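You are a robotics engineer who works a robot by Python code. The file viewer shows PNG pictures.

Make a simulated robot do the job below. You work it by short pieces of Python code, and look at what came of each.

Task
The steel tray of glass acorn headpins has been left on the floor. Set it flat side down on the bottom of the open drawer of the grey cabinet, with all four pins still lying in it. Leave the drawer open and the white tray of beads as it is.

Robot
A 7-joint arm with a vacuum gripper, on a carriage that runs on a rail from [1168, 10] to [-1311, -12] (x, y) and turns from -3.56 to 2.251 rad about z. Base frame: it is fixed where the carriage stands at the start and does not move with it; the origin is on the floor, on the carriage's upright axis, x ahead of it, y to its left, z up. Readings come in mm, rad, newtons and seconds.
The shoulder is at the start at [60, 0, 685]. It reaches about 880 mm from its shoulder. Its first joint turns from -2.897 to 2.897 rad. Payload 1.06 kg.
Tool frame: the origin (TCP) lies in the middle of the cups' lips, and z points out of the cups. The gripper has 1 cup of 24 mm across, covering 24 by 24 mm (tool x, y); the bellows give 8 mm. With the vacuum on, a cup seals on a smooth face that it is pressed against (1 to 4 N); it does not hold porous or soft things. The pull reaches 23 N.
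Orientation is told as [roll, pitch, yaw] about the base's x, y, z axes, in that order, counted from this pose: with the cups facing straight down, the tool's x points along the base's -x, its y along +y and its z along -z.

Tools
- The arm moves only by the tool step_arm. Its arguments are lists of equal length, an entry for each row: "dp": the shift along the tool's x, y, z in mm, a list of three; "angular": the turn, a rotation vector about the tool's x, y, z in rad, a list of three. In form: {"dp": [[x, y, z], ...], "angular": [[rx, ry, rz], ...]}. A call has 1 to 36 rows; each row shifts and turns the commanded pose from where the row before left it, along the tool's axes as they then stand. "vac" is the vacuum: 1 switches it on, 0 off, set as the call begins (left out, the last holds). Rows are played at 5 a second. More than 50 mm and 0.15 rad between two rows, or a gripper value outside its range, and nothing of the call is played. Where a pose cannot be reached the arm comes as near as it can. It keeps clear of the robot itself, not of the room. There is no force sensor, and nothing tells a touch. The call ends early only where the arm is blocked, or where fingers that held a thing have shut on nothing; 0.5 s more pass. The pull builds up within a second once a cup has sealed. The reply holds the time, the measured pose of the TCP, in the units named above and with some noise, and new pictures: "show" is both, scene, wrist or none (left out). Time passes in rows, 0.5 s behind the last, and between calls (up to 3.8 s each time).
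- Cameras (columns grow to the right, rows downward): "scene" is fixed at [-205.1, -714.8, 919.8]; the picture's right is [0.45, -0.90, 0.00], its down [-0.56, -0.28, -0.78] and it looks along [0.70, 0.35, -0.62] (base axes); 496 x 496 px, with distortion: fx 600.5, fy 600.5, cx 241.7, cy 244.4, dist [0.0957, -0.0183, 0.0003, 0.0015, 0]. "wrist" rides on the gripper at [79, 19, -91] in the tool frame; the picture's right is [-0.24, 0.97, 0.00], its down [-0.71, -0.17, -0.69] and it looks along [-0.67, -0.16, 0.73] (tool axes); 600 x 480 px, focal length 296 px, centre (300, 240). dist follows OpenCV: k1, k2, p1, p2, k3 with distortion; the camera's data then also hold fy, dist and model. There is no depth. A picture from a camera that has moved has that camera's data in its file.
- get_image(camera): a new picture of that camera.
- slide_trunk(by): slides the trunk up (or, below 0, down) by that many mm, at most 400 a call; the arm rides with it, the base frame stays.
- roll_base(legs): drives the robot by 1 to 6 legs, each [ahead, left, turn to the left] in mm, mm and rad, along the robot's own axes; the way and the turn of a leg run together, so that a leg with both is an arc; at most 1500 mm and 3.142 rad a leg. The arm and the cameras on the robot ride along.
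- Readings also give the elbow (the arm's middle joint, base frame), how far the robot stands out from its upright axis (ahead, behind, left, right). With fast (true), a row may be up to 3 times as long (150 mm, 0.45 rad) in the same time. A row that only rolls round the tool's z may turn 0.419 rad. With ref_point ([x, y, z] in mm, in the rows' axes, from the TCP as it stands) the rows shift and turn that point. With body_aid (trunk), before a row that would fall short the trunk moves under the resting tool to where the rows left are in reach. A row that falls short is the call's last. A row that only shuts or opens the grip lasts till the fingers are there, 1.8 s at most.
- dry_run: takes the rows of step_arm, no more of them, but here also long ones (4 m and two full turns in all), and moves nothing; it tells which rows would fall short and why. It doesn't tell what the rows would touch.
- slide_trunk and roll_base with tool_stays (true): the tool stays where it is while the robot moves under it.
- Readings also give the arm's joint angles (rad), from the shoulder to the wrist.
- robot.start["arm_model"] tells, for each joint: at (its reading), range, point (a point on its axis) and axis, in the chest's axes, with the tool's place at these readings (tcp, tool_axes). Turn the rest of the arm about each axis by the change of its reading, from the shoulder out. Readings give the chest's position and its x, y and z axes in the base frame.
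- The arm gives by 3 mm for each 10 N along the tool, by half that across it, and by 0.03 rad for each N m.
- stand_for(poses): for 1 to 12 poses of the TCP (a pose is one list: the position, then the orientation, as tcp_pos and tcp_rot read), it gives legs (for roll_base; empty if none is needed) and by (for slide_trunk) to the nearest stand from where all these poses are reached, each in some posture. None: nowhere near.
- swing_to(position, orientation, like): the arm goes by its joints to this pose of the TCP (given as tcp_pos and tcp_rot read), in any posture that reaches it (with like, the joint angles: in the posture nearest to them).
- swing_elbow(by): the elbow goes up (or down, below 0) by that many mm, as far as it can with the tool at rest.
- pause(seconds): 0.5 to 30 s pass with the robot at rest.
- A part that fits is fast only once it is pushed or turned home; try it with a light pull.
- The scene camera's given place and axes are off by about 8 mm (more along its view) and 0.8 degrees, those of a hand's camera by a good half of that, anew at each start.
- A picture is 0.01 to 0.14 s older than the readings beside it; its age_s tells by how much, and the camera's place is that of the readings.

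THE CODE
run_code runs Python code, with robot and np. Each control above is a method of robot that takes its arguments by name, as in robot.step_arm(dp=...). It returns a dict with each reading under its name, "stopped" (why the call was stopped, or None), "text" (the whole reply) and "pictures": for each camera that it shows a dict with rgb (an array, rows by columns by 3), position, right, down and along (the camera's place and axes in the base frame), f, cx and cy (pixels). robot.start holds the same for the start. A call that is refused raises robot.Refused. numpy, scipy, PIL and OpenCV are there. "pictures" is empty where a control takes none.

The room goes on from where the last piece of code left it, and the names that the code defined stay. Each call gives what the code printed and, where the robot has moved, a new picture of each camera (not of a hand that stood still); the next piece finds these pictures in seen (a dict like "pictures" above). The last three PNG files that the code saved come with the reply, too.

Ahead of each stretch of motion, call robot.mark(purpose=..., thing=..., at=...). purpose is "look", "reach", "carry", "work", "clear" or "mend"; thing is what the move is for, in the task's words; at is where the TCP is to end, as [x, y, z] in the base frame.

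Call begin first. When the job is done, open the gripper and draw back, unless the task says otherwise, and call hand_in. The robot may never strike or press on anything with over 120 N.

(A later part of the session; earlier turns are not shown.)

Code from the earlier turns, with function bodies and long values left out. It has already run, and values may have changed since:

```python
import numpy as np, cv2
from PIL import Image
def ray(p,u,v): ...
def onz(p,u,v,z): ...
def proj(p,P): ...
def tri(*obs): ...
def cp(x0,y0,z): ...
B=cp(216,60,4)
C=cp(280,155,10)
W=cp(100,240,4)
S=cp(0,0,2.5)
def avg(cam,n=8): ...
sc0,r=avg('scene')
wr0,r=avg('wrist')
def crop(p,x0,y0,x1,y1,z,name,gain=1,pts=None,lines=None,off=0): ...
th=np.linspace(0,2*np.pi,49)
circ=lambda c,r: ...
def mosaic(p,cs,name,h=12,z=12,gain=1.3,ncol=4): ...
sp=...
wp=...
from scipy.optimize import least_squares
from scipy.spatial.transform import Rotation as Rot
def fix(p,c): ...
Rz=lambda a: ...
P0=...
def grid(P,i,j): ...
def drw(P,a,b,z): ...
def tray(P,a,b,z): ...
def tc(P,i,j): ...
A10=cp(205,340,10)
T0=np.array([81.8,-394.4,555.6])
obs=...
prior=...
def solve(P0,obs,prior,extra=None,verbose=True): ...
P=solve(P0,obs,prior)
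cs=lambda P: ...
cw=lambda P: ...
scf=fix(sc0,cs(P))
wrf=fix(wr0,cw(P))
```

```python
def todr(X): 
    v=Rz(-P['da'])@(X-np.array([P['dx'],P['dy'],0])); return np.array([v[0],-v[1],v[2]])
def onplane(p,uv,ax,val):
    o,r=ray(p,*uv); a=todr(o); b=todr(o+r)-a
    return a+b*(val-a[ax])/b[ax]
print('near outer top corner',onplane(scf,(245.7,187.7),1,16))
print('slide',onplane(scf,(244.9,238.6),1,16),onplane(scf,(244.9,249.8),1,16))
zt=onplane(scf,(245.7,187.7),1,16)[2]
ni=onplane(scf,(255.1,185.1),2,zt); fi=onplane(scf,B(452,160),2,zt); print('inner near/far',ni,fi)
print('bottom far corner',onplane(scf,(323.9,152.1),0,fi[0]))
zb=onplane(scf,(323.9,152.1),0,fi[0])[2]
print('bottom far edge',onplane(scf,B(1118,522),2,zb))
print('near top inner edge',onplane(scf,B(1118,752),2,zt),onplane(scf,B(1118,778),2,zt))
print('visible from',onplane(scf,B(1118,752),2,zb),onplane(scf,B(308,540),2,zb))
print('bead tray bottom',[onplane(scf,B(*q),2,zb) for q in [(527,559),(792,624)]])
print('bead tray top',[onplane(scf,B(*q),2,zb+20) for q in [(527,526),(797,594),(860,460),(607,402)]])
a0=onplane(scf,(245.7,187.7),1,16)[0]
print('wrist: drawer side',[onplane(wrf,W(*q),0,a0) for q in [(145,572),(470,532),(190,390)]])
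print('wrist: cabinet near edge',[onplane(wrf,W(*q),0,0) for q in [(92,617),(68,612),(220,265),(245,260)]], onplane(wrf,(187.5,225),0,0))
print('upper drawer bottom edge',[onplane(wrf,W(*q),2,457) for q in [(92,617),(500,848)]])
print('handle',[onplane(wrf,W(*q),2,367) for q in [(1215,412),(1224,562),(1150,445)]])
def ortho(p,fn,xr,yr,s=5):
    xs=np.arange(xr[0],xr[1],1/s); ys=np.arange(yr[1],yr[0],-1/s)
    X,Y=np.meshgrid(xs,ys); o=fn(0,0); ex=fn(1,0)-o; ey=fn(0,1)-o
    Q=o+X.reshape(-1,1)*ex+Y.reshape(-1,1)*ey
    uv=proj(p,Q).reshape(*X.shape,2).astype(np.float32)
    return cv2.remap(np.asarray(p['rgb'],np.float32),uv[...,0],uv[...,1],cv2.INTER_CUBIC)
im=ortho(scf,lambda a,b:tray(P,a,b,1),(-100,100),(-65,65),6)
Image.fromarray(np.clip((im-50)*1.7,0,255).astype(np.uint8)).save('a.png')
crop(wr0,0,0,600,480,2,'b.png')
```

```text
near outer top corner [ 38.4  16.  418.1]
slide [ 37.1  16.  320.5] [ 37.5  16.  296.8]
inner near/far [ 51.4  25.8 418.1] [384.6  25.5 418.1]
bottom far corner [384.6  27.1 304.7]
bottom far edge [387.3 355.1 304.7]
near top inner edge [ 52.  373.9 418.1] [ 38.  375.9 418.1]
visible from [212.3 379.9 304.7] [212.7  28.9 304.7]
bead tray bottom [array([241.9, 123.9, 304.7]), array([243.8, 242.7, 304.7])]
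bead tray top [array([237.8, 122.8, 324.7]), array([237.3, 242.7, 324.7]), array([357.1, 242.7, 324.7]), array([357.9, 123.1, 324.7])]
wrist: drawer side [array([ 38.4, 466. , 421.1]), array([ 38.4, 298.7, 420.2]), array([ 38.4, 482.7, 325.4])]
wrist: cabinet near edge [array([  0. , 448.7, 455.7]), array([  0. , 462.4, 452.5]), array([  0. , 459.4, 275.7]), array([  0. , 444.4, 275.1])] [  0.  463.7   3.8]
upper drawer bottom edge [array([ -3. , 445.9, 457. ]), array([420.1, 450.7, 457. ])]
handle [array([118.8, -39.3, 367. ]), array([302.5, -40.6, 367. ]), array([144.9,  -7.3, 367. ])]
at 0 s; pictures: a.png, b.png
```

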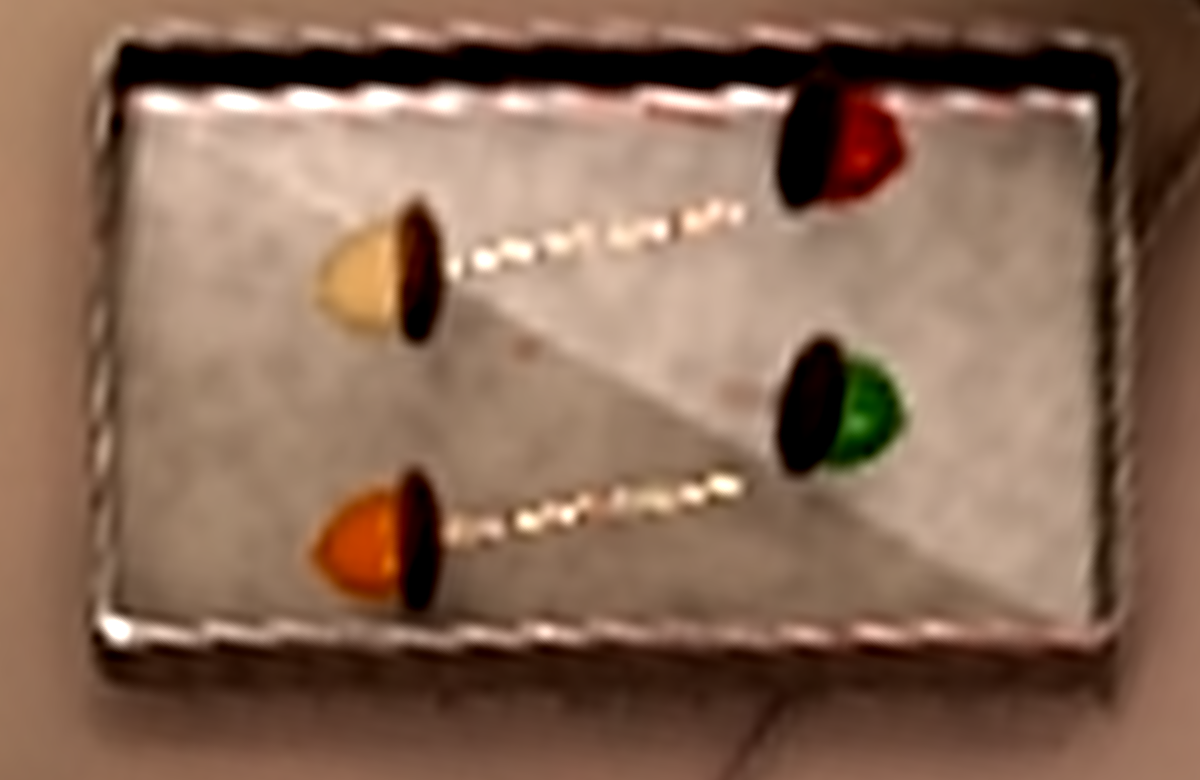

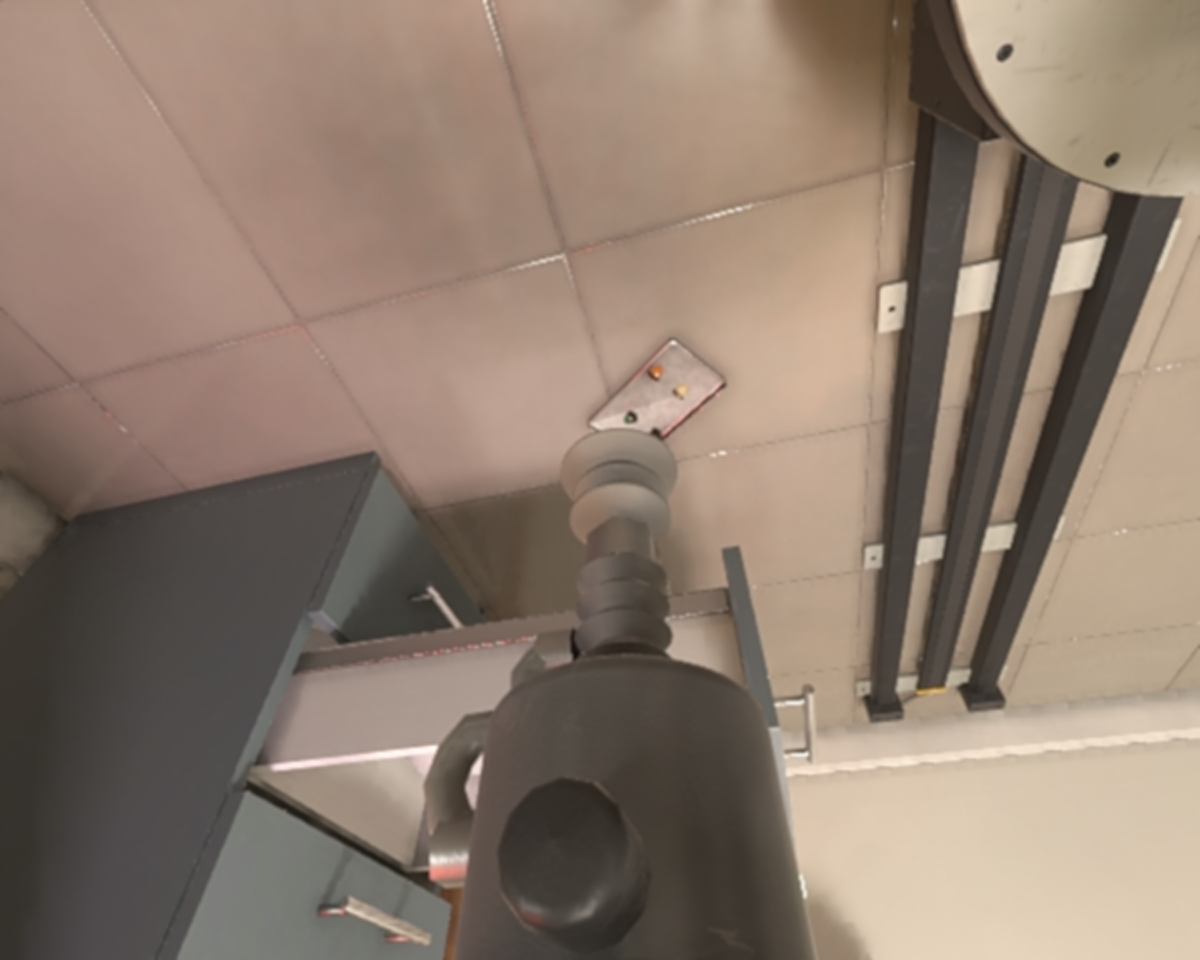

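```python
am=robot.start['arm_model']; q0=np.array(am['at']); PT=np.array(am['point']); AX=np.array(am['axis']); AX/=np.linalg.norm(AX,axis=1)[:,None]; RG=np.array(am['range'])
Rd=np.diag([-1.,1,-1])
def fk(q,chest=(0,0,685),hd=0):
    R=Rz(hd); t=np.array(chest,float); pts=[];axs=[]
    for i in range(7):
        pts.append(R@PT[i]+t); axs.append(R@AX[i])
        Ri=Rot.from_rotvec(AX[i]*(q[i]-q0[i])).as_matrix()
        t=t+R@(PT[i]-Ri@PT[i]); R=R@Ri
    return R@np.array(am['tcp'])+t, R@np.array(am['tool_axes']).T, np.array(pts), np.array(axs)
def Rt(rpy): return Rot.from_euler('xyz',rpy).as_matrix()@Rd
t,R,pts,axs=fk(q0)
def ring(c,ax,r):
    e=np.cross(ax,[.3,.5,.8]);e/=np.linalg.norm(e);f=np.cross(ax,e)
    return c+r*(np.outer(np.cos(th),e)+np.outer(np.sin(th),f))
L=[proj(scf,ring(pts[5]+axs[5]*d,axs[5],42)) for d in (-40,0,40)]+[proj(scf,ring(t+[0,0,h],np.array([0,0,1.]),r)) for h,r in [(105,33),(55,20)]]
crop(sc0,0,0,200,310,4,'a.png',gain=2,lines=L)
g=tray(P,-49,-10.5,1); pl=drw(P,135,200,308); print(g,pl)
print(robot.stand_for(poses=[[*g,0,0,-0.7]])['text'])
print(robot.stand_for(poses=[[*g,0,0,-0.7],[*pl,0,0,-1.32],[*pl[:2],490,0,0,-1.32]])['text'])
d=Rd.T@(np.array([330,-370,200])-t)
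print(robot.dry_run(dp=[d.tolist()],angular=[[0,0,0.7]]))
print(fk(np.zeros(7))[2], fk(np.zeros(7))[3])
```

```text
[ 425.  -384.7    1. ] [ 583.9 -550.2  308. ]
legs: [[289.9, 2.6, 0.0]]
by: 0.0
legs: [[370.3, 3.3, 0.0], [0.0, 0.0, -0.524]]
by: 0.0
{'stopped': None, 'text': 'every row is in reach', 'every row is in reach': '', 'pictures': {}}
[[  60.     0.   521.3]
 [  60.     0.   685. ]
 [  60.    -0.   784.4]
 [  97.    -0.  1016.3]
 [  60.1    0.  1127.5]
 [  60.     0.  1363.9]
 [  60.     0.  1433.9]] [[ 0.  0. -1.]
 [ 0.  1.  0.]
 [ 0.  0.  1.]
 [ 0.  1.  0.]
 [-0. -0.  1.]
 [ 0.  1. -0.]
 [-0.  0.  1.]]
at 0 s; pictures: scene, wrist, a.png
```

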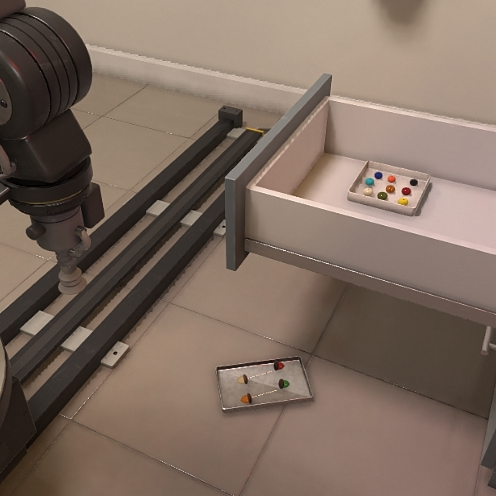

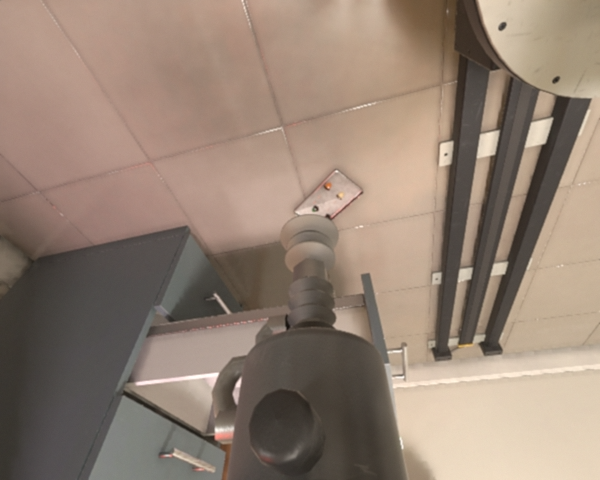

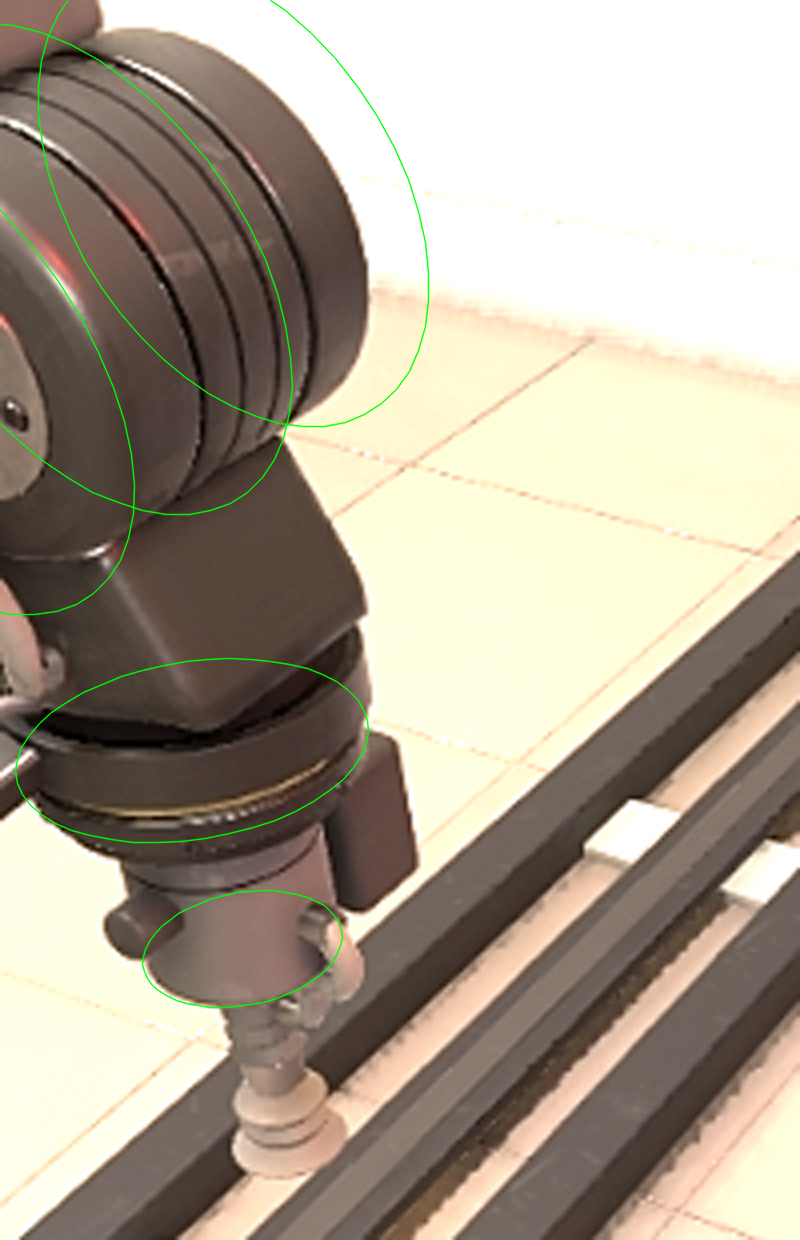

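```python
BOX=[((0,0,280),(420,16,455)),((36,16,292),(390,450,308)),((36,16,292),(52,450,420)),((372,16,292),(390,450,420)),((36,16,292),(390,27,420)),((115,-48,358),(305,0,376)),((0,447,0),(420,1000,1000)),((115,400,500),(305,447,600)),((115,400,100),(305,447,220))]
def sd(X):
    a=todr(X); return min(np.linalg.norm(np.maximum(0,np.maximum(np.array(l)-a,a-np.array(h)))) for l,h in BOX)
def clear(q,chest,hd=0):
    t,R,p,a=fk(q,chest,hd); s=np.linspace(0,1,16)[:,None]
    seg=lambda A,B,r:min(sd(x) for x in A+(B-A)*s)-r
    return dict(up=seg(p[1],p[3],60),el=seg(p[3],p[4],55),fore=seg(p[4],p[5],40),wr=sd(p[5])-50,hand=seg(p[5],t+R@[0,0,-80],40),cam=sd(t+R@[85,20,-100])-35)
def ik(pos,Rg,qs,chest,hd=0,sw=None):
    def f(q):
        t,R,p,a=fk(q,chest,hd)
        r=[*(t-pos),*(Rot.from_matrix(R@Rg.T).as_rotvec()*300),*((q-qs)*.5)]
        if sw is not None: r.append((swv(p)-sw)*100)
        return r
    r=least_squares(f,np.clip(qs,RG[:,0]+1e-3,RG[:,1]-1e-3),bounds=(RG[:,0],RG[:,1])); return r.x,np.linalg.norm(r.fun[:6])
def swv(p):
    u=p[5]-p[1];u/=np.linalg.norm(u);e=np.array([0,0,1.])-u*u[2];e/=np.linalg.norm(e);f=np.cross(u,e);v=p[3]-p[1]
    return np.arctan2(v@f,v@e)
np.set_printoptions(precision=2,suppress=True,linewidth=200)
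for cx,cz,hd in [(0,595,0),(100,595,0),(200,595,0),(250,600,0),(250,685,0),(300,685,0),(300,685,-.8),(300,685,-1.3)]:
  for sw in (0,.6,1.2):
    ch=(cx,0,cz)
    q,e=ik(g,Rt([0,0,-.7]),np.array([1.1+hd,1.7,0,1,0,.4,-1.3]),ch,hd,sw=sw)
    q2,e2=ik(pl,Rt([0,0,-1.32]),q,ch,hd,sw=sw)
    print(cx,cz,hd,sw,q,round(e),{k:round(v) for k,v in clear(q,ch,hd).items() if v<80},'|',q2,round(e2),{k:round(v) for k,v in clear(q2,ch,hd).items() if v<80})
```

```text
0 595 0 0 [ 0.81  1.85 -0.    0.72  0.    0.58 -0.11] 0 {'el': 71, 'fore': 12, 'wr': 35, 'hand': 45} | [ 0.79  1.58 -0.14  0.22  0.14  1.22  0.49] 69 {'fore': 51, 'wr': 46, 'hand': -5, 'cam': 0}
0 595 0 0.6 [ 1.03  1.9   0.5   0.72 -0.83  0.66  0.21] 0 {'fore': 23, 'wr': 35, 'hand': 45} | [ 0.85  1.59  0.35  0.22 -0.37  1.23  0.55] 69 {'fore': 52, 'wr': 46, 'hand': -5, 'cam': 0}
0 595 0 1.2 [ 1.2   2.04  0.99  0.72 -1.48  0.85  0.33] 0 {'fore': 33, 'wr': 35, 'hand': 45} | [ 0.89  1.61  0.76  0.22 -0.79  1.25  0.59] 69 {'fore': 51, 'wr': 46, 'hand': -5, 'cam': 0}
100 595 0 0 [ 0.97  1.69 -0.    1.13  0.    0.31 -0.27] 0 {'el': 13, 'fore': -5, 'wr': 35, 'hand': 45} | [ 0.9   1.59 -0.11  0.22  0.11  1.31  0.39] 14 {'el': 53, 'fore': 59, 'wr': 64, 'hand': 34, 'cam': 39}
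100 595 0 0.6 [ 1.29  1.77  0.45  1.13 -1.14  0.49  0.41] 0 {'el': 73, 'fore': 16, 'wr': 35, 'hand': 45} | [ 0.97  1.6   0.49  0.22 -0.5   1.32  0.46] 14 {'el': 52, 'fore': 58, 'wr': 64, 'hand': 34, 'cam': 39}
100 595 0 1.2 [ 1.56  1.97  0.88  1.13 -1.72  0.8   0.48] 0 {'fore': 33, 'wr': 35, 'hand': 45} | [ 1.01  1.64  1.04  0.22 -1.07  1.36  0.5 ] 15 {'el': 45, 'fore': 52, 'wr': 64, 'hand': 34, 'cam': 39}
200 595 0 0 [ 1.17  1.64 -0.    1.35  0.    0.16 -0.47] 0 {'up': 51, 'el': -20, 'fore': -14, 'wr': 35, 'hand': 45} | [ 1.04  1.25 -0.    0.89  0.    1.    0.28] 0 {'fore': 80, 'wr': 70, 'hand': 40, 'cam': 48}
200 595 0 0.6 [ 1.54  1.72  0.43  1.35 -1.44  0.43  0.52] 0 {'el': 62, 'fore': 13, 'wr': 35, 'hand': 45} | [ 1.3   1.33  0.61  0.89 -0.69  1.08  0.55] 0 {'fore': 79, 'wr': 70, 'hand': 40, 'cam': 48}
200 595 0 1.2 [ 1.86  1.94  0.81  1.35 -1.87  0.79  0.47] 0 {'fore': 32, 'wr': 35, 'hand': 45} | [ 1.46  1.54  1.18  0.89 -1.29  1.29  0.7 ] 0 {'fore': 69, 'wr': 70, 'hand': 40, 'cam': 48}
250 600 0 0 [ 1.28  1.64 -0.    1.4   0.    0.11 -0.58] 0 {'up': 43, 'el': -27, 'fore': -15, 'wr': 35, 'hand': 45} | [ 1.11  1.17 -0.    1.07  0.    0.9   0.21] 0 {'fore': 80, 'wr': 70, 'hand': 40, 'cam': 48}
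250 600 0 0.6 [ 1.66  1.72  0.42  1.4  -1.55  0.41  0.51] 0 {'el': 59, 'fore': 12, 'wr': 35, 'hand': 45} | [ 1.42  1.27  0.62  1.07 -0.72  1.    0.55] 0 {'fore': 80, 'wr': 70, 'hand': 40, 'cam': 48}
250 600 0 1.2 [ 2.    1.94  0.79  1.4  -1.93  0.78  0.41] 0 {'fore': 31, 'wr': 35, 'hand': 45} | [ 1.62  1.51  1.18  1.07 -1.32  1.26  0.72] 0 {'fore': 71, 'wr': 70, 'hand': 40, 'cam': 48}
250 685 0 0 [ 1.28  1.93 -0.    1.01  0.    0.2  -0.58] 0 {'up': 55, 'el': -19, 'fore': -14, 'wr': 35, 'hand': 45} | [ 1.11  1.38 -0.    0.93  0.    0.83  0.21] 0 {'fore': 80, 'wr': 70, 'hand': 40, 'cam': 48}
250 685 0 0.6 [ 1.59  1.99  0.41  1.01 -1.3   0.38  0.21] 0 {'el': 44, 'fore': 7, 'wr': 35, 'hand': 45} | [ 1.37  1.46  0.58  0.93 -0.74  0.93  0.52] 0 {'fore': 80, 'wr': 70, 'hand': 40, 'cam': 48}
250 685 0 1.2 [ 1.83  2.06  0.68  1.11 -1.78  0.6   0.33] 15 {'fore': 15, 'wr': 21, 'hand': 31} | [ 1.55  1.66  1.12  0.93 -1.36  1.16  0.67] 0 {'fore': 76, 'wr': 70, 'hand': 40, 'cam': 48}
300 685 0 0 [ 1.4   1.92 -0.    1.06  0.    0.16 -0.7 ] 0 {'up': 46, 'el': -28, 'fore': -17, 'wr': 35, 'hand': 45} | [ 1.18  1.31 -0.    1.08  0.    0.75  0.14] 0 {'fore': 80, 'wr': 70, 'hand': 40, 'cam': 48}
300 685 0 0.6 [ 1.73  1.98  0.4   1.06 -1.39  0.37  0.19] 0 {'el': 40, 'fore': 6, 'wr': 35, 'hand': 45} | [ 1.49  1.4   0.58  1.08 -0.79  0.87  0.52] 0 {'fore': 80, 'wr': 70, 'hand': 40, 'cam': 48}
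300 685 0 1.2 [ 1.98  2.06  0.67  1.15 -1.83  0.6   0.25] 13 {'fore': 14, 'wr': 22, 'hand': 32} | [ 1.7   1.63  1.11  1.08 -1.4   1.13  0.68] 0 {'fore': 76, 'wr': 70, 'hand': 40, 'cam': 48}
300 685 -0.8 0 [ 0.53  1.89 -0.    1.21  0.01  0.03 -0.64] 0 {'up': 37, 'el': -31, 'fore': -16, 'wr': 35, 'hand': 45} | [ 0.33  1.23 -0.    1.27  0.    0.64  0.19] 0 {'fore': 80, 'wr': 70, 'hand': 40, 'cam': 48}
300 685 -0.8 0.6 [ 0.89  1.96  0.37  1.21  1.42 -0.34 -2.55] 0 {'el': 45, 'fore': 9, 'wr': 35, 'hand': 45} | [ 0.69  1.33  0.59  1.27  2.28 -0.79 -2.47] 0 {'fore': 80, 'wr': 70, 'hand': 40, 'cam': 48}
300 685 -0.8 1.2 [ 1.18  2.06  0.63  1.27 -2.    0.61  0.47] 10 {'fore': 18, 'wr': 26, 'hand': 36} | [ 0.93  1.6   1.09  1.27 -1.45  1.11  0.85] 0 {'fore': 76, 'wr': 70, 'hand': 40, 'cam': 48}
300 685 -1.3 0 [-0.05  1.89 -0.    1.24  0.05  0.01 -0.6 ] 0 {'up': 37, 'el': -30, 'fore': -15, 'wr': 35, 'hand': 45} | [-0.23  1.22 -0.    1.28  0.    0.64  0.25] 0 {'fore': 80, 'wr': 70, 'hand': 40, 'cam': 48}
300 685 -1.3 0.6 [ 0.32  1.95  0.36  1.24  1.36 -0.34 -2.4 ] 0 {'el': 46, 'fore': 10, 'wr': 35, 'hand': 45} | [ 0.14  1.33  0.59  1.28  2.28 -0.79 -2.41] 0 {'fore': 80, 'wr': 70, 'hand': 40, 'cam': 48}
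300 685 -1.3 1.2 [ 0.61  2.06  0.62  1.29 -2.03  0.61  0.58] 10 {'fore': 19, 'wr': 26, 'hand': 36} | [ 0.38  1.6   1.09  1.28 -1.46  1.11  0.9 ] 0 {'fore': 75, 'wr': 70, 'hand': 40, 'cam': 48}
at 0 s; pictures: none, as the robot has not moved
```

```python
robot.mark(purpose='reach',thing='steel tray of glass acorn headpins',at=[282,-393,476])
r=robot.roll_base(legs=[[200,1.8,0]]); print(r['text'])
r1=r; sc1,_=avg('scene',3); wr1,_=avg('wrist',4)
r=robot.slide_trunk(by=-80); print(r['text'])
r2=r; sc2,_=avg('scene',3); wr2,_=avg('wrist',4)
crop(wr1,0,0,600,480,2,'a.png')
ch=np.array(r['chest position']); hd=r['robot x, y, heading'][2]; qn=np.array(r['joint angles'])
print(fk(qn,ch,hd)[0])
pre=np.array([345,-365,90.])
qp,e=ik(pre,Rt([0,0,-.7]),np.array([1.86,1.94,.81,1.35,-1.87,.79,.47]),ch,hd,sw=1.15); print(qp,e)
for s_ in np.linspace(0,1,11):
    q=qn+(qp-qn)*s_; t,R,p,a=fk(q,ch,hd); print(t,R[:,2],{k:round(v) for k,v in clear(q,ch,hd).items()})
```

```text
time_s: 1.8
tcp_pos: [282.2, -391.5, 555.1]
tcp_rot: [-0.001, 0.0, -0.001]
joint angles: [1.482, 0.312, -0.038, 2.105, 0.017, 0.724, -1.531]
elbow: [271.0, -132.8, 992.0]
trunk travel left (down, up): [-92.0, 498.0]
robot x, y, heading: [201.0, 0.1, -0.002]
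stands out: [1178.0, 1724.0, 218.0, 442.0]
chest position: [201.3, 1.9, 684.5]
chest axes: [[1.0, 0.0, 0.0], [0.0, 1.0, 0.0], [0.0, 0.0, 1.0]]
time_s: 3.3
tcp_pos: [283.5, -393.0, 474.7]
tcp_rot: [-0.001, 0.0, -0.001]
joint angles: [1.478, 0.312, -0.044, 2.103, 0.021, 0.726, -1.534]
elbow: [272.1, -135.7, 910.3]
trunk travel left (down, up): [-12.0, 578.0]
robot x, y, heading: [203.1, 4.1, 0.005]
stands out: [1178.0, 1725.0, 218.0, 442.0]
chest position: [201.8, 2.5, 604.5]
chest axes: [[1.0, 0.0, 0.0], [0.0, 1.0, 0.0], [0.0, 0.0, 1.0]]
[ 284.85 -392.27  475.37]
[ 2.16  1.73  0.79  1.75 -1.95  0.85  0.5 ] 0.000828499821055833
[ 284.85 -392.27  475.37] [ 0. -0. -1.] {'up': 367, 'el': 390, 'fore': 232, 'wr': 222, 'hand': 151, 'cam': 239}
[ 266.51 -386.83  429.2 ] [-0.11  0.1  -0.99] {'up': 362, 'el': 353, 'fore': 195, 'wr': 185, 'hand': 141, 'cam': 231}
[ 251.3  -380.7   384.37] [-0.19  0.18 -0.96] {'up': 351, 'el': 319, 'fore': 163, 'wr': 153, 'hand': 139, 'cam': 226}
[ 240.84 -374.29  340.07] [-0.26  0.23 -0.94] {'up': 338, 'el': 287, 'fore': 137, 'wr': 127, 'hand': 133, 'cam': 223}
[ 236.46 -367.87  296.02] [-0.29  0.25 -0.92] {'up': 323, 'el': 260, 'fore': 121, 'wr': 111, 'hand': 121, 'cam': 222}
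[ 239.09 -361.73  252.6 ] [-0.3   0.25 -0.92] {'up': 308, 'el': 238, 'fore': 113, 'wr': 103, 'hand': 113, 'cam': 216}
[ 249.15 -356.44  210.81] [-0.28  0.23 -0.93] {'up': 296, 'el': 222, 'fore': 104, 'wr': 94, 'hand': 104, 'cam': 207}
[ 266.36 -352.91  172.16] [-0.24  0.19 -0.95] {'up': 287, 'el': 213, 'fore': 94, 'wr': 84, 'hand': 94, 'cam': 193}
[ 289.57 -352.33  138.28] [-0.17  0.15 -0.97] {'up': 283, 'el': 211, 'fore': 83, 'wr': 73, 'hand': 83, 'cam': 177}
[ 316.73 -356.02  110.6 ] [-0.09  0.08 -0.99] {'up': 283, 'el': 214, 'fore': 72, 'wr': 62, 'hand': 72, 'cam': 163}
[ 345. -365.   90.] [-0.  0. -1.] {'up': 286, 'el': 221, 'fore': 61, 'wr': 51, 'hand': 61, 'cam': 151}
at 3 s; pictures: scene, wrist, a.png
```

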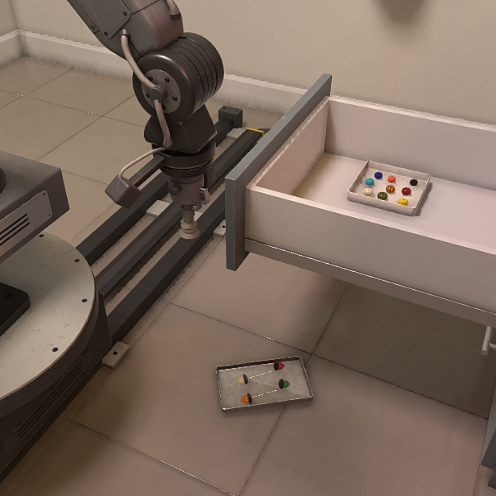

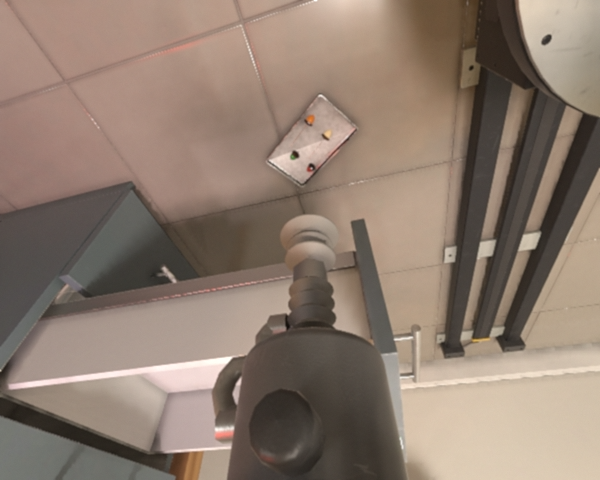

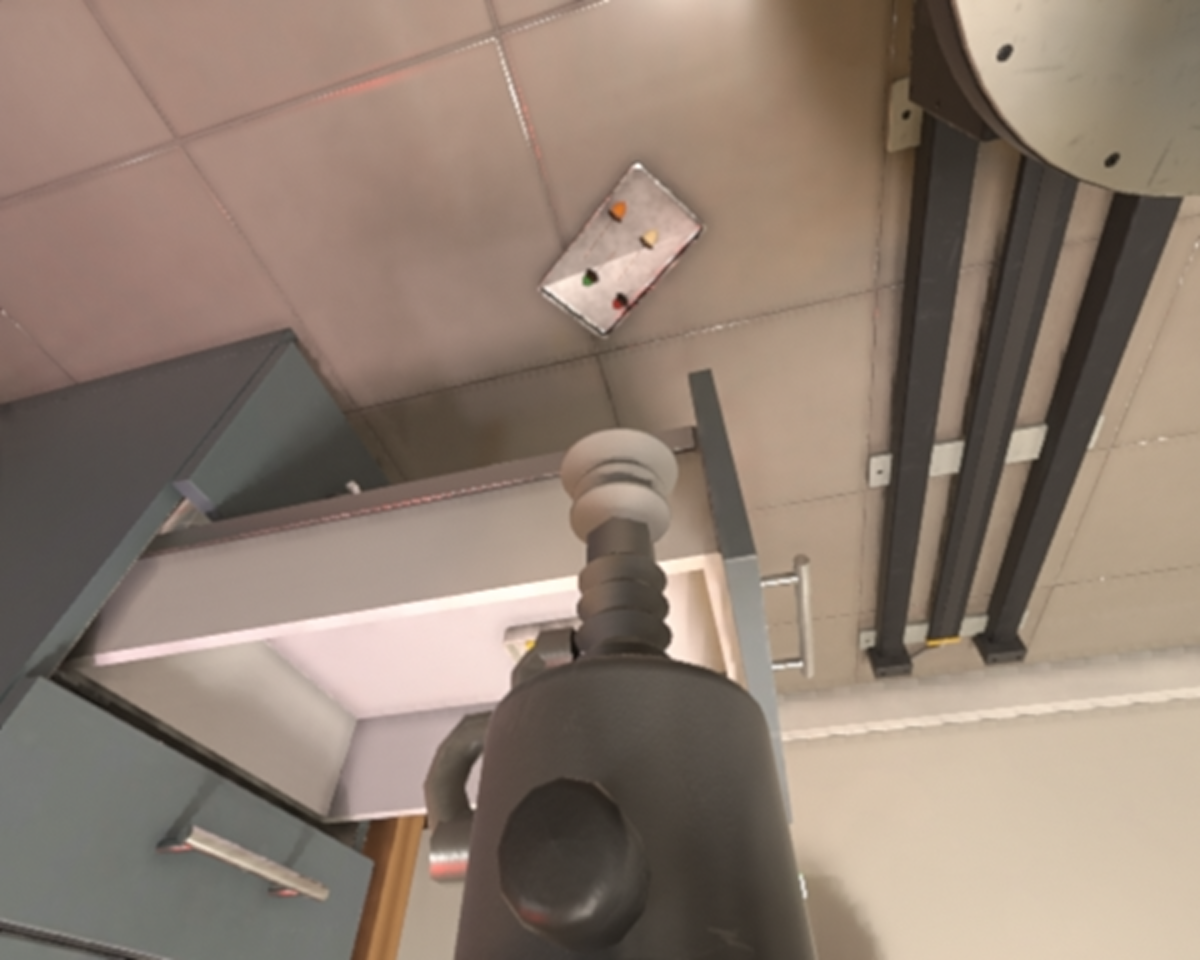

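```python
robot.mark(purpose='reach',thing='steel tray of glass acorn headpins',at=pre.tolist())
r=robot.swing_to(position=pre.tolist(),orientation=[0,0,-0.7],like=qp.tolist()); print(r['text'])
def status(r):
    ch=np.array(r['chest position']); q=np.array(r['joint angles']); t,R,p,a=fk(q,ch,0)
    print('fk',t,'sw',round(swv(p),3),{k:round(v) for k,v in clear(q,ch,0).items()})
status(r)
r3=r; sc3,_=avg('scene',4); wr3,_=avg('wrist',6)
crop(wr3,150,40,450,280,4,'a.png')
```

```text
time_s: 6.6
tcp_pos: [346.0, -365.4, 89.7]
tcp_rot: [-0.002, -0.001, -0.702]
joint angles: [2.096, 1.669, 0.726, 1.754, -1.911, 0.775, 0.548]
elbow: [120.5, -294.1, 545.3]
trunk travel left (down, up): [-12.0, 578.0]
robot x, y, heading: [203.1, 4.1, 0.005]
stands out: [1178.0, 1725.0, 218.0, 412.0]
chest position: [201.8, 2.5, 604.8]
chest axes: [[1.0, 0.0, 0.0], [0.0, 1.0, 0.0], [0.0, 0.0, 1.0]]
fk [ 345.61 -363.79   90.01] sw 1.044 {'up': 277, 'el': 209, 'fore': 60, 'wr': 50, 'hand': 60, 'cam': 151}
at 7 s; pictures: scene, wrist, a.png
```

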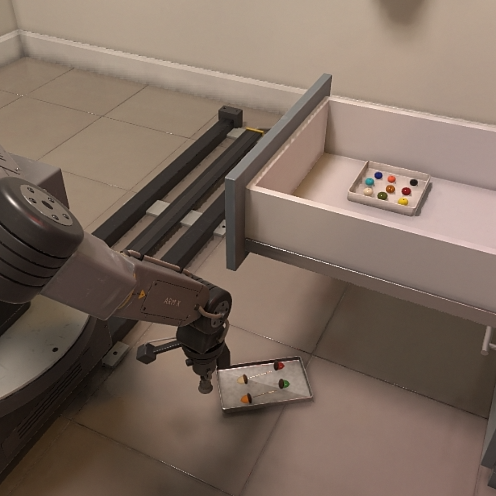

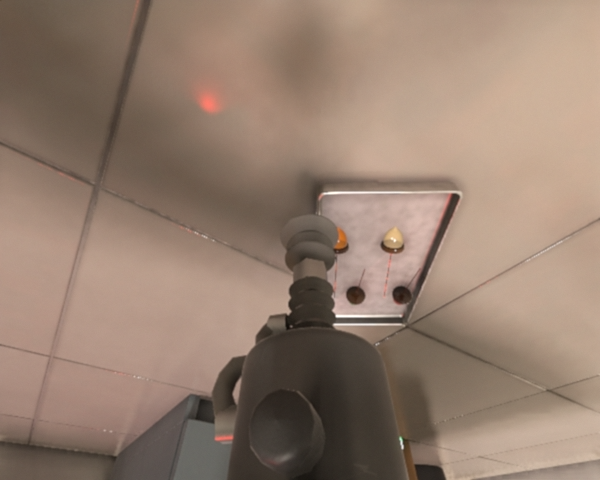

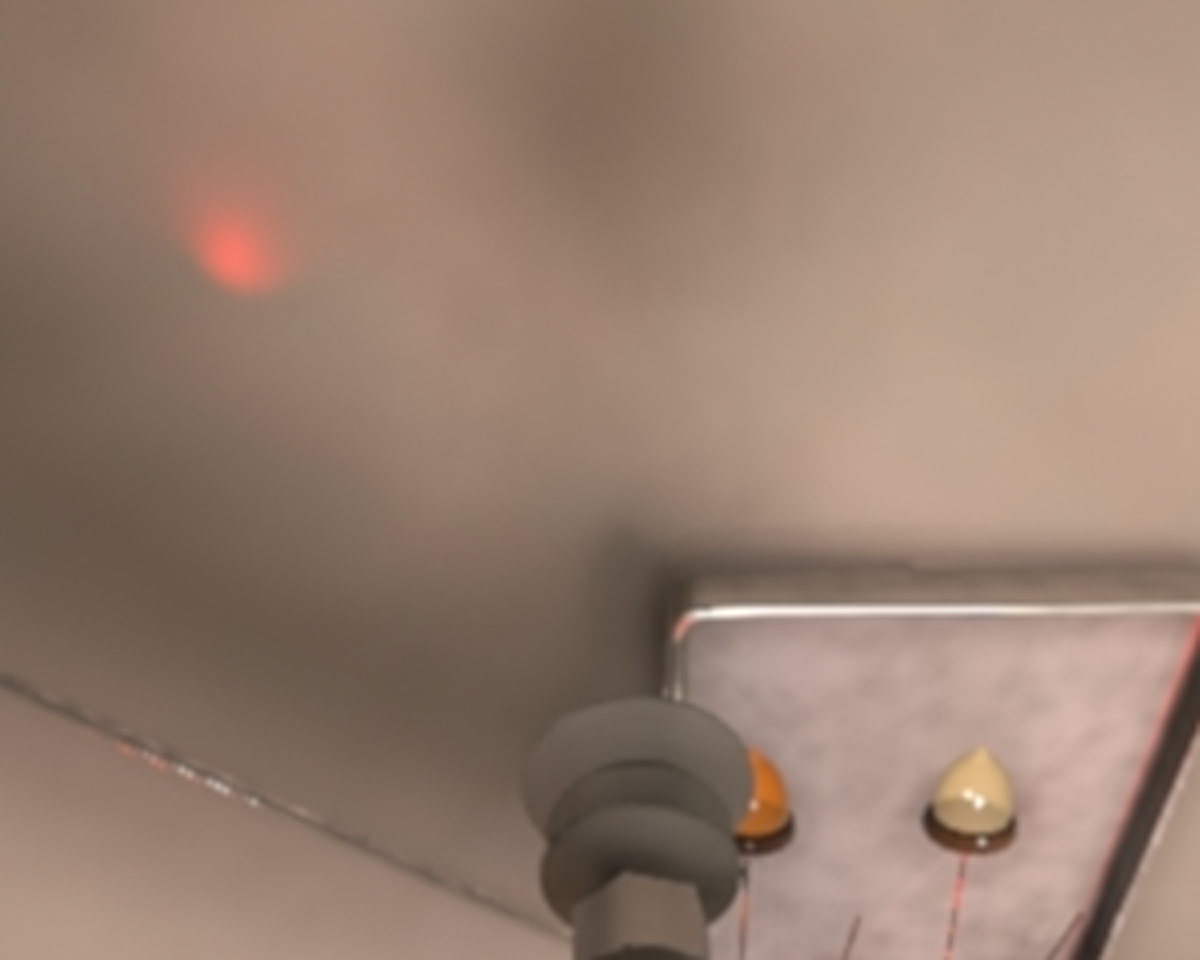

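```python
crop(wr3,300,165,480,340,7,'a.png')
def guess(p,k,Xs): return proj(fix(p,cw(P) if k=='w' else cs(P)),np.array(Xs))
cor=[tc(P,-1,1),tc(P,1,1),tc(P,1,-1),tc(P,-1,-1)]
mosaic(wr2,guess(wr2,'w',cor+[grid(P,1,0),grid(P,0,0),grid(P,0,-1),grid(P,1,1),drw(P,0,0,P['dz0']),drw(P,0,16,P['dz0']),drw(P,0,0,P['dz1']),grid(P,1,-1)]),'b.png')
mosaic(wr3,guess(wr3,'w',[cor[0],cor[1],cor[3],grid(P,1,0),grid(P,0,0),grid(P,0,-1)]),'c1.png')
mosaic(sc3,guess(sc3,'s',[r3['tcp_pos']]),'c2.png',ncol=1)
mosaic(sc2,guess(sc2,'s',[r2['tcp_pos']]),'c3.png',ncol=1)
im=np.array(Image.open('c1.png')); im[300:,600:900]=np.array(Image.open('c2.png')); im[300:,900:]=np.array(Image.open('c3.png'))
import os
for f in ('c1.png','c2.png','c3.png'): os.remove(f)
Image.fromarray(im).save('c.png')
```

```text
at 7 s; pictures: a.png, b.png, c.png
```

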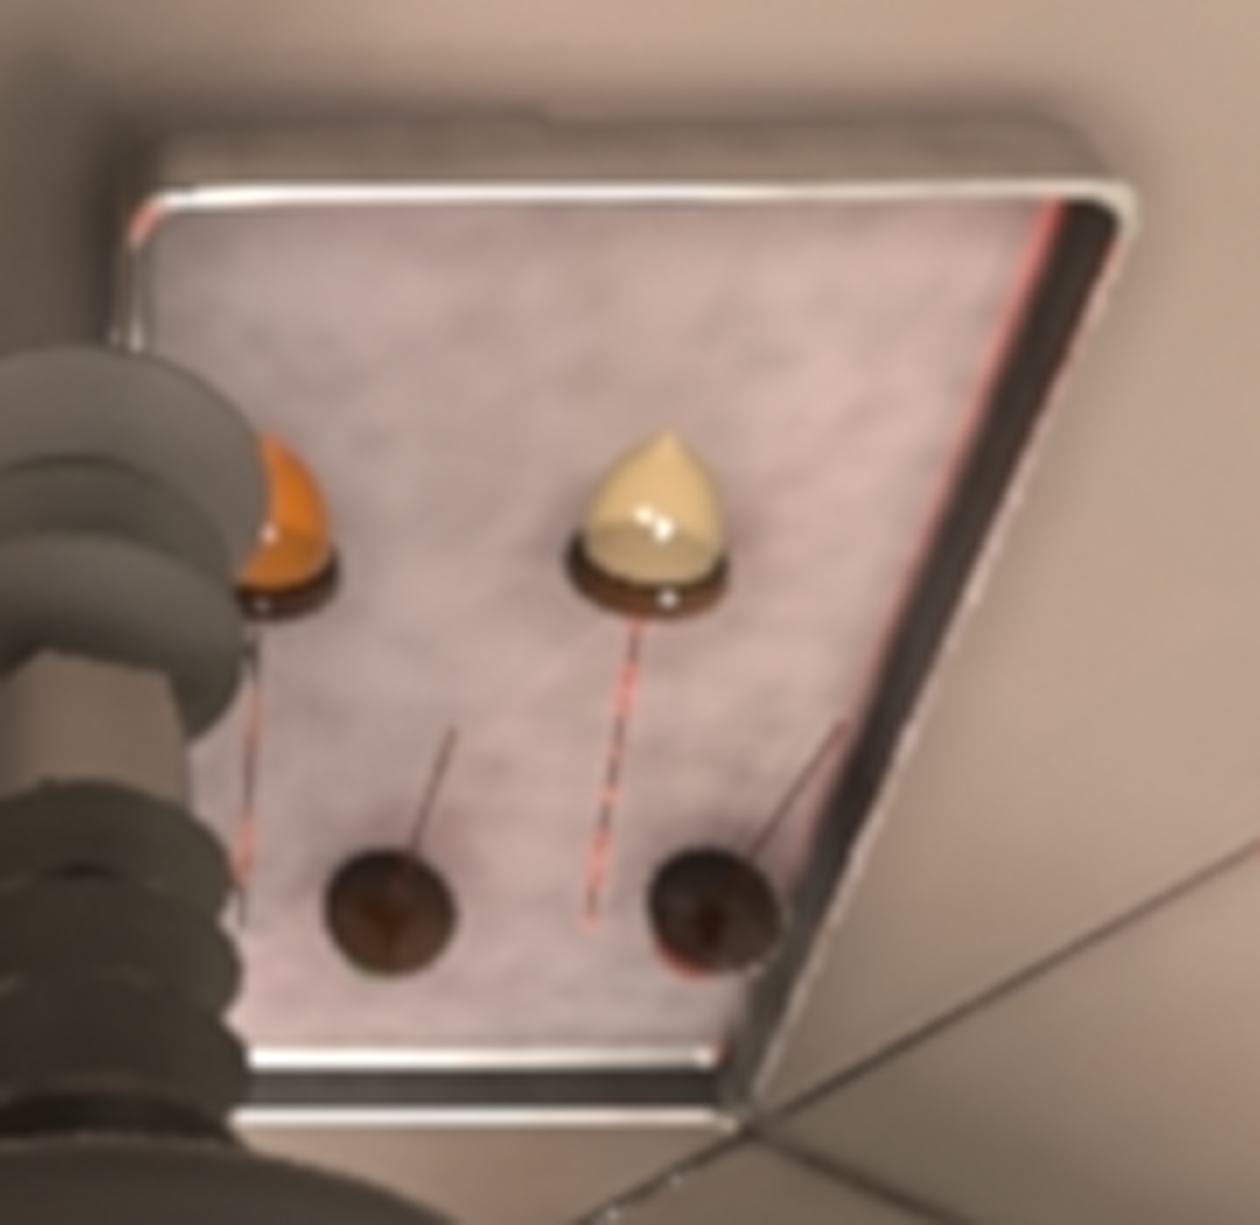

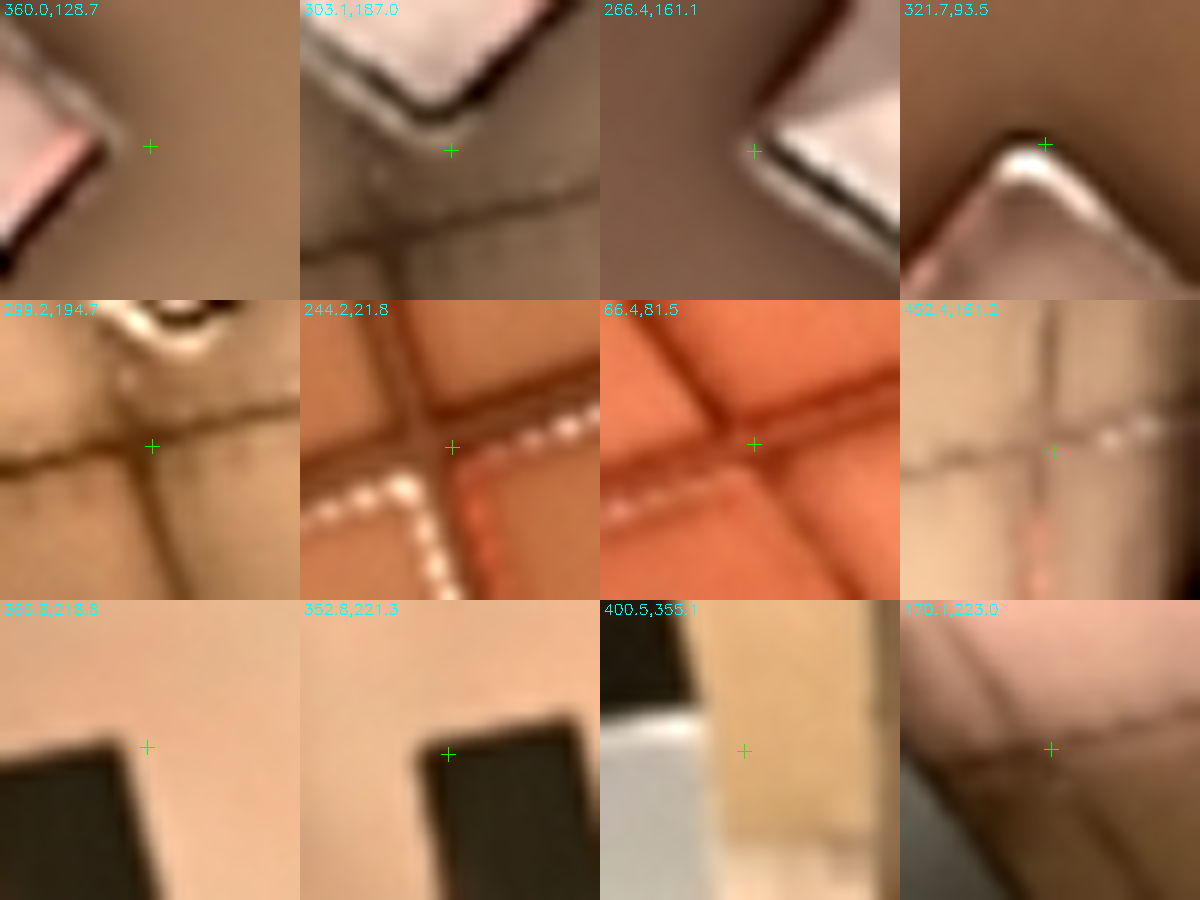

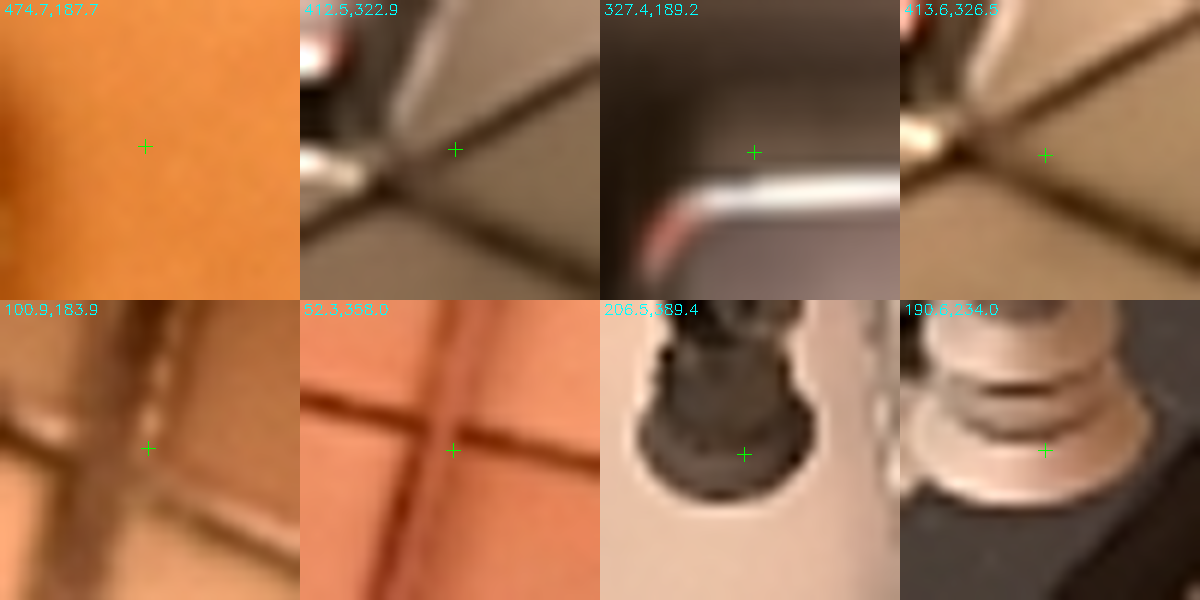

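```python
D=cp(300,165,7)
m=lambda uv,mk,tg:np.array(uv)+(np.array(tg)-np.array(mk))/12
P1=dict(P); 
pts={'ct':(-47,11,6),'ot':(-47,-33,6),'cw':(24,11,20),'ow':(24,-33,20),'cc':(-29,11,9),'gc':(36,-11,9),'rc':(36,33,9)}
for k,v in pts.items():
    for i,c in enumerate('abz'): P1[k+'_'+c]=v[i]
tp=lambda k:(lambda P:tray(P,P[k+'_a'],P[k+'_b'],P[k+'_z']))
T2=np.array(r2['tcp_pos']);T3=np.array(r3['tcp_pos'])
obs2=obs+[
 ('s',sc0,lambda P:T2,m((190.6,234),(1045,450),(1028,437)),.7),('s',sc0,lambda P:T3,m((206.5,389.4),(744,454),(726,437)),.5),
 ('w',wr2,lambda P:grid(P,1,0),m((299.2,194.7),(152,446),(135,443)),.7),('w',wr2,lambda P:grid(P,0,0),m((244.2,21.8),(452,447),(420,443)),.7),
 ('w',wr2,lambda P:grid(P,0,-1),m((66.4,81.5),(754,444),(742,450)),.7),('w',wr2,lambda P:grid(P,1,1),m((450.4,161.2),(1054,451),(1043,448)),.7),
 ('w',wr2,lambda P:drw(P,0,0,P['dz0']),m((365.8,218.8),(147,747),(120,738)),.7),('w',wr2,lambda P:drw(P,0,P['dt'],P['dz0']),m((352.8,221.3),(448,754),(418,745)),.7),
 ('w',wr2,lambda P:drw(P,0,0,P['dz1']),m((400.5,355.1),(744,751),(702,714)),1),
 ('w',wr2,lambda P:tc(P,-1,1),m((360,128.7),(150,146),(127,140)),.8),('w',wr2,lambda P:tc(P,1,1),m((303.1,187),(451,150),(440,152)),.8),
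 ('w',wr2,lambda P:tc(P,1,-1),m((266.4,161.1),(754,151),(735,152)),.8),('w',wr2,lambda P:tc(P,-1,-1),m((321.7,93.5),(1045,144),(1020,145)),.8),
 ('w',wr3,lambda P:grid(P,1,0),D(752,1130),.7),('w',wr3,lambda P:grid(P,0,0),m((100.9,183.9),(148,448),(100,465)),1),('w',wr3,lambda P:grid(P,0,-1),m((52.3,358),(453,450),(440,433)),1),
 ('w',wr3,lambda P:tc(P,-1,1),D(1147,187),1),('w',wr3,lambda P:tc(P,-1,-1),D(138,199),1),('w',wr3,lambda P:tc(P,1,1),D(745,1119),1),
 ('w',wr3,tp('ct'),D(671,425),.7),('s',sc0,tp('ct'),A10(315,411),.7),('w',wr3,tp('ot'),D(268,430),.7),('s',sc0,tp('ot'),A10(350,603),.7),
 ('w',wr3,tp('cw'),D(591,928),.7),('s',sc0,tp('cw'),A10(672,314),.7),('w',wr3,tp('ow'),D(241,928),.7),('s',sc0,tp('ow'),A10(720,501),.7),
 ('w',wr3,tp('cc'),D(647,568),.7),('s',sc0,tp('cc'),A10(403,391),.7),('w',wr3,tp('gc'),D(391,912),.7),('s',sc0,tp('gc'),A10(763,438),.7),('w',wr3,tp('rc'),D(714,910),.7),('s',sc0,tp('rc'),A10(714,258),.7),
]
P=solve(P1,obs2,prior)
scf=fix(sc0,cs(P)); w3=fix(wr3,cw(P))
def totr(X): return Rz(-P['ta'])@(X-np.array([P['tx'],P['ty'],0]))
print('green wire tip',totr(onz(w3,*D(455,728),P['cw_z'])))
print('cream cap edges',[totr(onz(w3,*D(*q),9)) for q in [(565,562),(730,578),(340,568),(583,528),(329,530)]])
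print('floor far edge',totr(onz(w3,*D(480,1052),1)))
im=ortho(w3,lambda a,b:tray(P,a,b,8),(-100,100),(-65,65),6).clip(0,255).astype(np.uint8).copy()
bm=(P['ct_b']+P['ot_b'])/2
for a in (-46,): cv2.circle(im,(int((a+100)*6),int((65-bm)*6)),72,(0,255,0),1)
Image.fromarray(im).save('a.png'); print(tray(P,-46,bm,1))
```

```text
s0=-7.4±1.5, s1=-2.5±1.0, s2=-3.4±2.1, s3=-5.1±1.2, s4=1.6±1.9, s5=-1.6±2.4, w0=-2.8±0.2, w1=-1.4±0.2, w2=-3.4±0.8, w3=5.7±0.9, w4=-10.7±1.4, w5=9.4±2.2, gx=240.7±0.6, gy=-479.6±0.8, gp=331.4±0.6, ga=0.007±0.003, dx=444.3±1.5, dy=-356.6±0.7, da=0.004±0.004, dz0=278.9±1.5, dz1=453.7±0.9, dw=412.9±2.8, dt=16.3±0.5, tx=457.9±0.8, ty=-423.1±0.6, ta=-0.938±0.005, tl=167.7±0.9, tw=97.5±0.8, th=13.1±1.0, hx=394.7±2.4, hy=-130.2±2.0, hz=8.1±3.4, ct_a=-49.2±1.5, ct_b=11.5±1.1, ct_z=7.6±2.0, ot_a=-50.2±1.4, ot_b=-33.0±0.8, ot_z=9.0±1.7, cw_a=19.6±1.6, cw_b=11.3±1.0, cw_z=24.5±1.4, ow_a=18.9±1.5, ow_b=-33.0±0.9, ow_z=24.8±1.3, cc_a=-32.1±1.6, cc_b=11.1±1.0, cc_z=12.3±1.8, gc_a=32.5±1.6, gc_b=-10.8±0.9, gc_z=12.4±1.4, rc_a=32.8±1.7, rc_b=32.9±1.1, rc_z=12.1±1.6
[-0.19 -0.08 -0.36 -0.46  0.32  0.22 -0.26 -0.23  0.45  0.3   0.39  0.99  0.37 -1.1   0.21 -0.5  -1.5  -0.23 -0.78 -0.15 -0.23 -0.38  0.   -0.69 -0.23  0.15 -0.4  -0.03  0.2   0.58 -0.18  0.1   0.17
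 -0.11 -0.82 -0.84 -0.06 -0.62  0.23 -0.66  0.   -0.4  -0.23 -0.38  0.6   0.34 -0.59  0.05 -0.04 -0.22 -0.37 -0.48  0.53  0.28 -1.32  0.87 -0.61  0.46  0.03 -0.08  0.78 -1.51 -0.   -0.11  1.13  0.4
  0.7  -1.04  1.51 -0.15  0.08  0.5   0.41  0.55 -0.27  1.18 -0.08  0.49 -0.69 -0.29  0.23 -0.06  0.11  0.09  1.06  1.4  -0.1   0.59 -0.68  1.22 -0.07 -0.19 -0.29 -0.4   0.33 -0.08  0.33  0.32 -0.28
  1.08  0.27  0.31 -0.41  0.86 -0.07 -0.06  0.02 -0.2   0.07  0.07 -0.05  0.2   0.05  0.05 -0.03  0.16  0.05  0.04 -0.02  0.13  0.01  0.01 -0.    0.03 -1.23 -0.41 -0.38 -0.51  0.16 -0.16 -0.93 -0.46
 -2.28  0.96 -1.78  1.57 -0.22  0.03]
green wire tip [-18.71 -10.93  24.53]
cream cap edges [array([-29.95,   2.72,   9.  ]), array([-27.14,  22.4 ,   9.  ]), array([-29.27, -23.28,   9.  ]), array([-35.33,   3.85,   9.  ]), array([-35.35, -25.11,   9.  ])]
floor far edge [84.22 10.35  1.  ]
[ 422.02 -392.34    1.  ]
at 7 s; pictures: a.png
```

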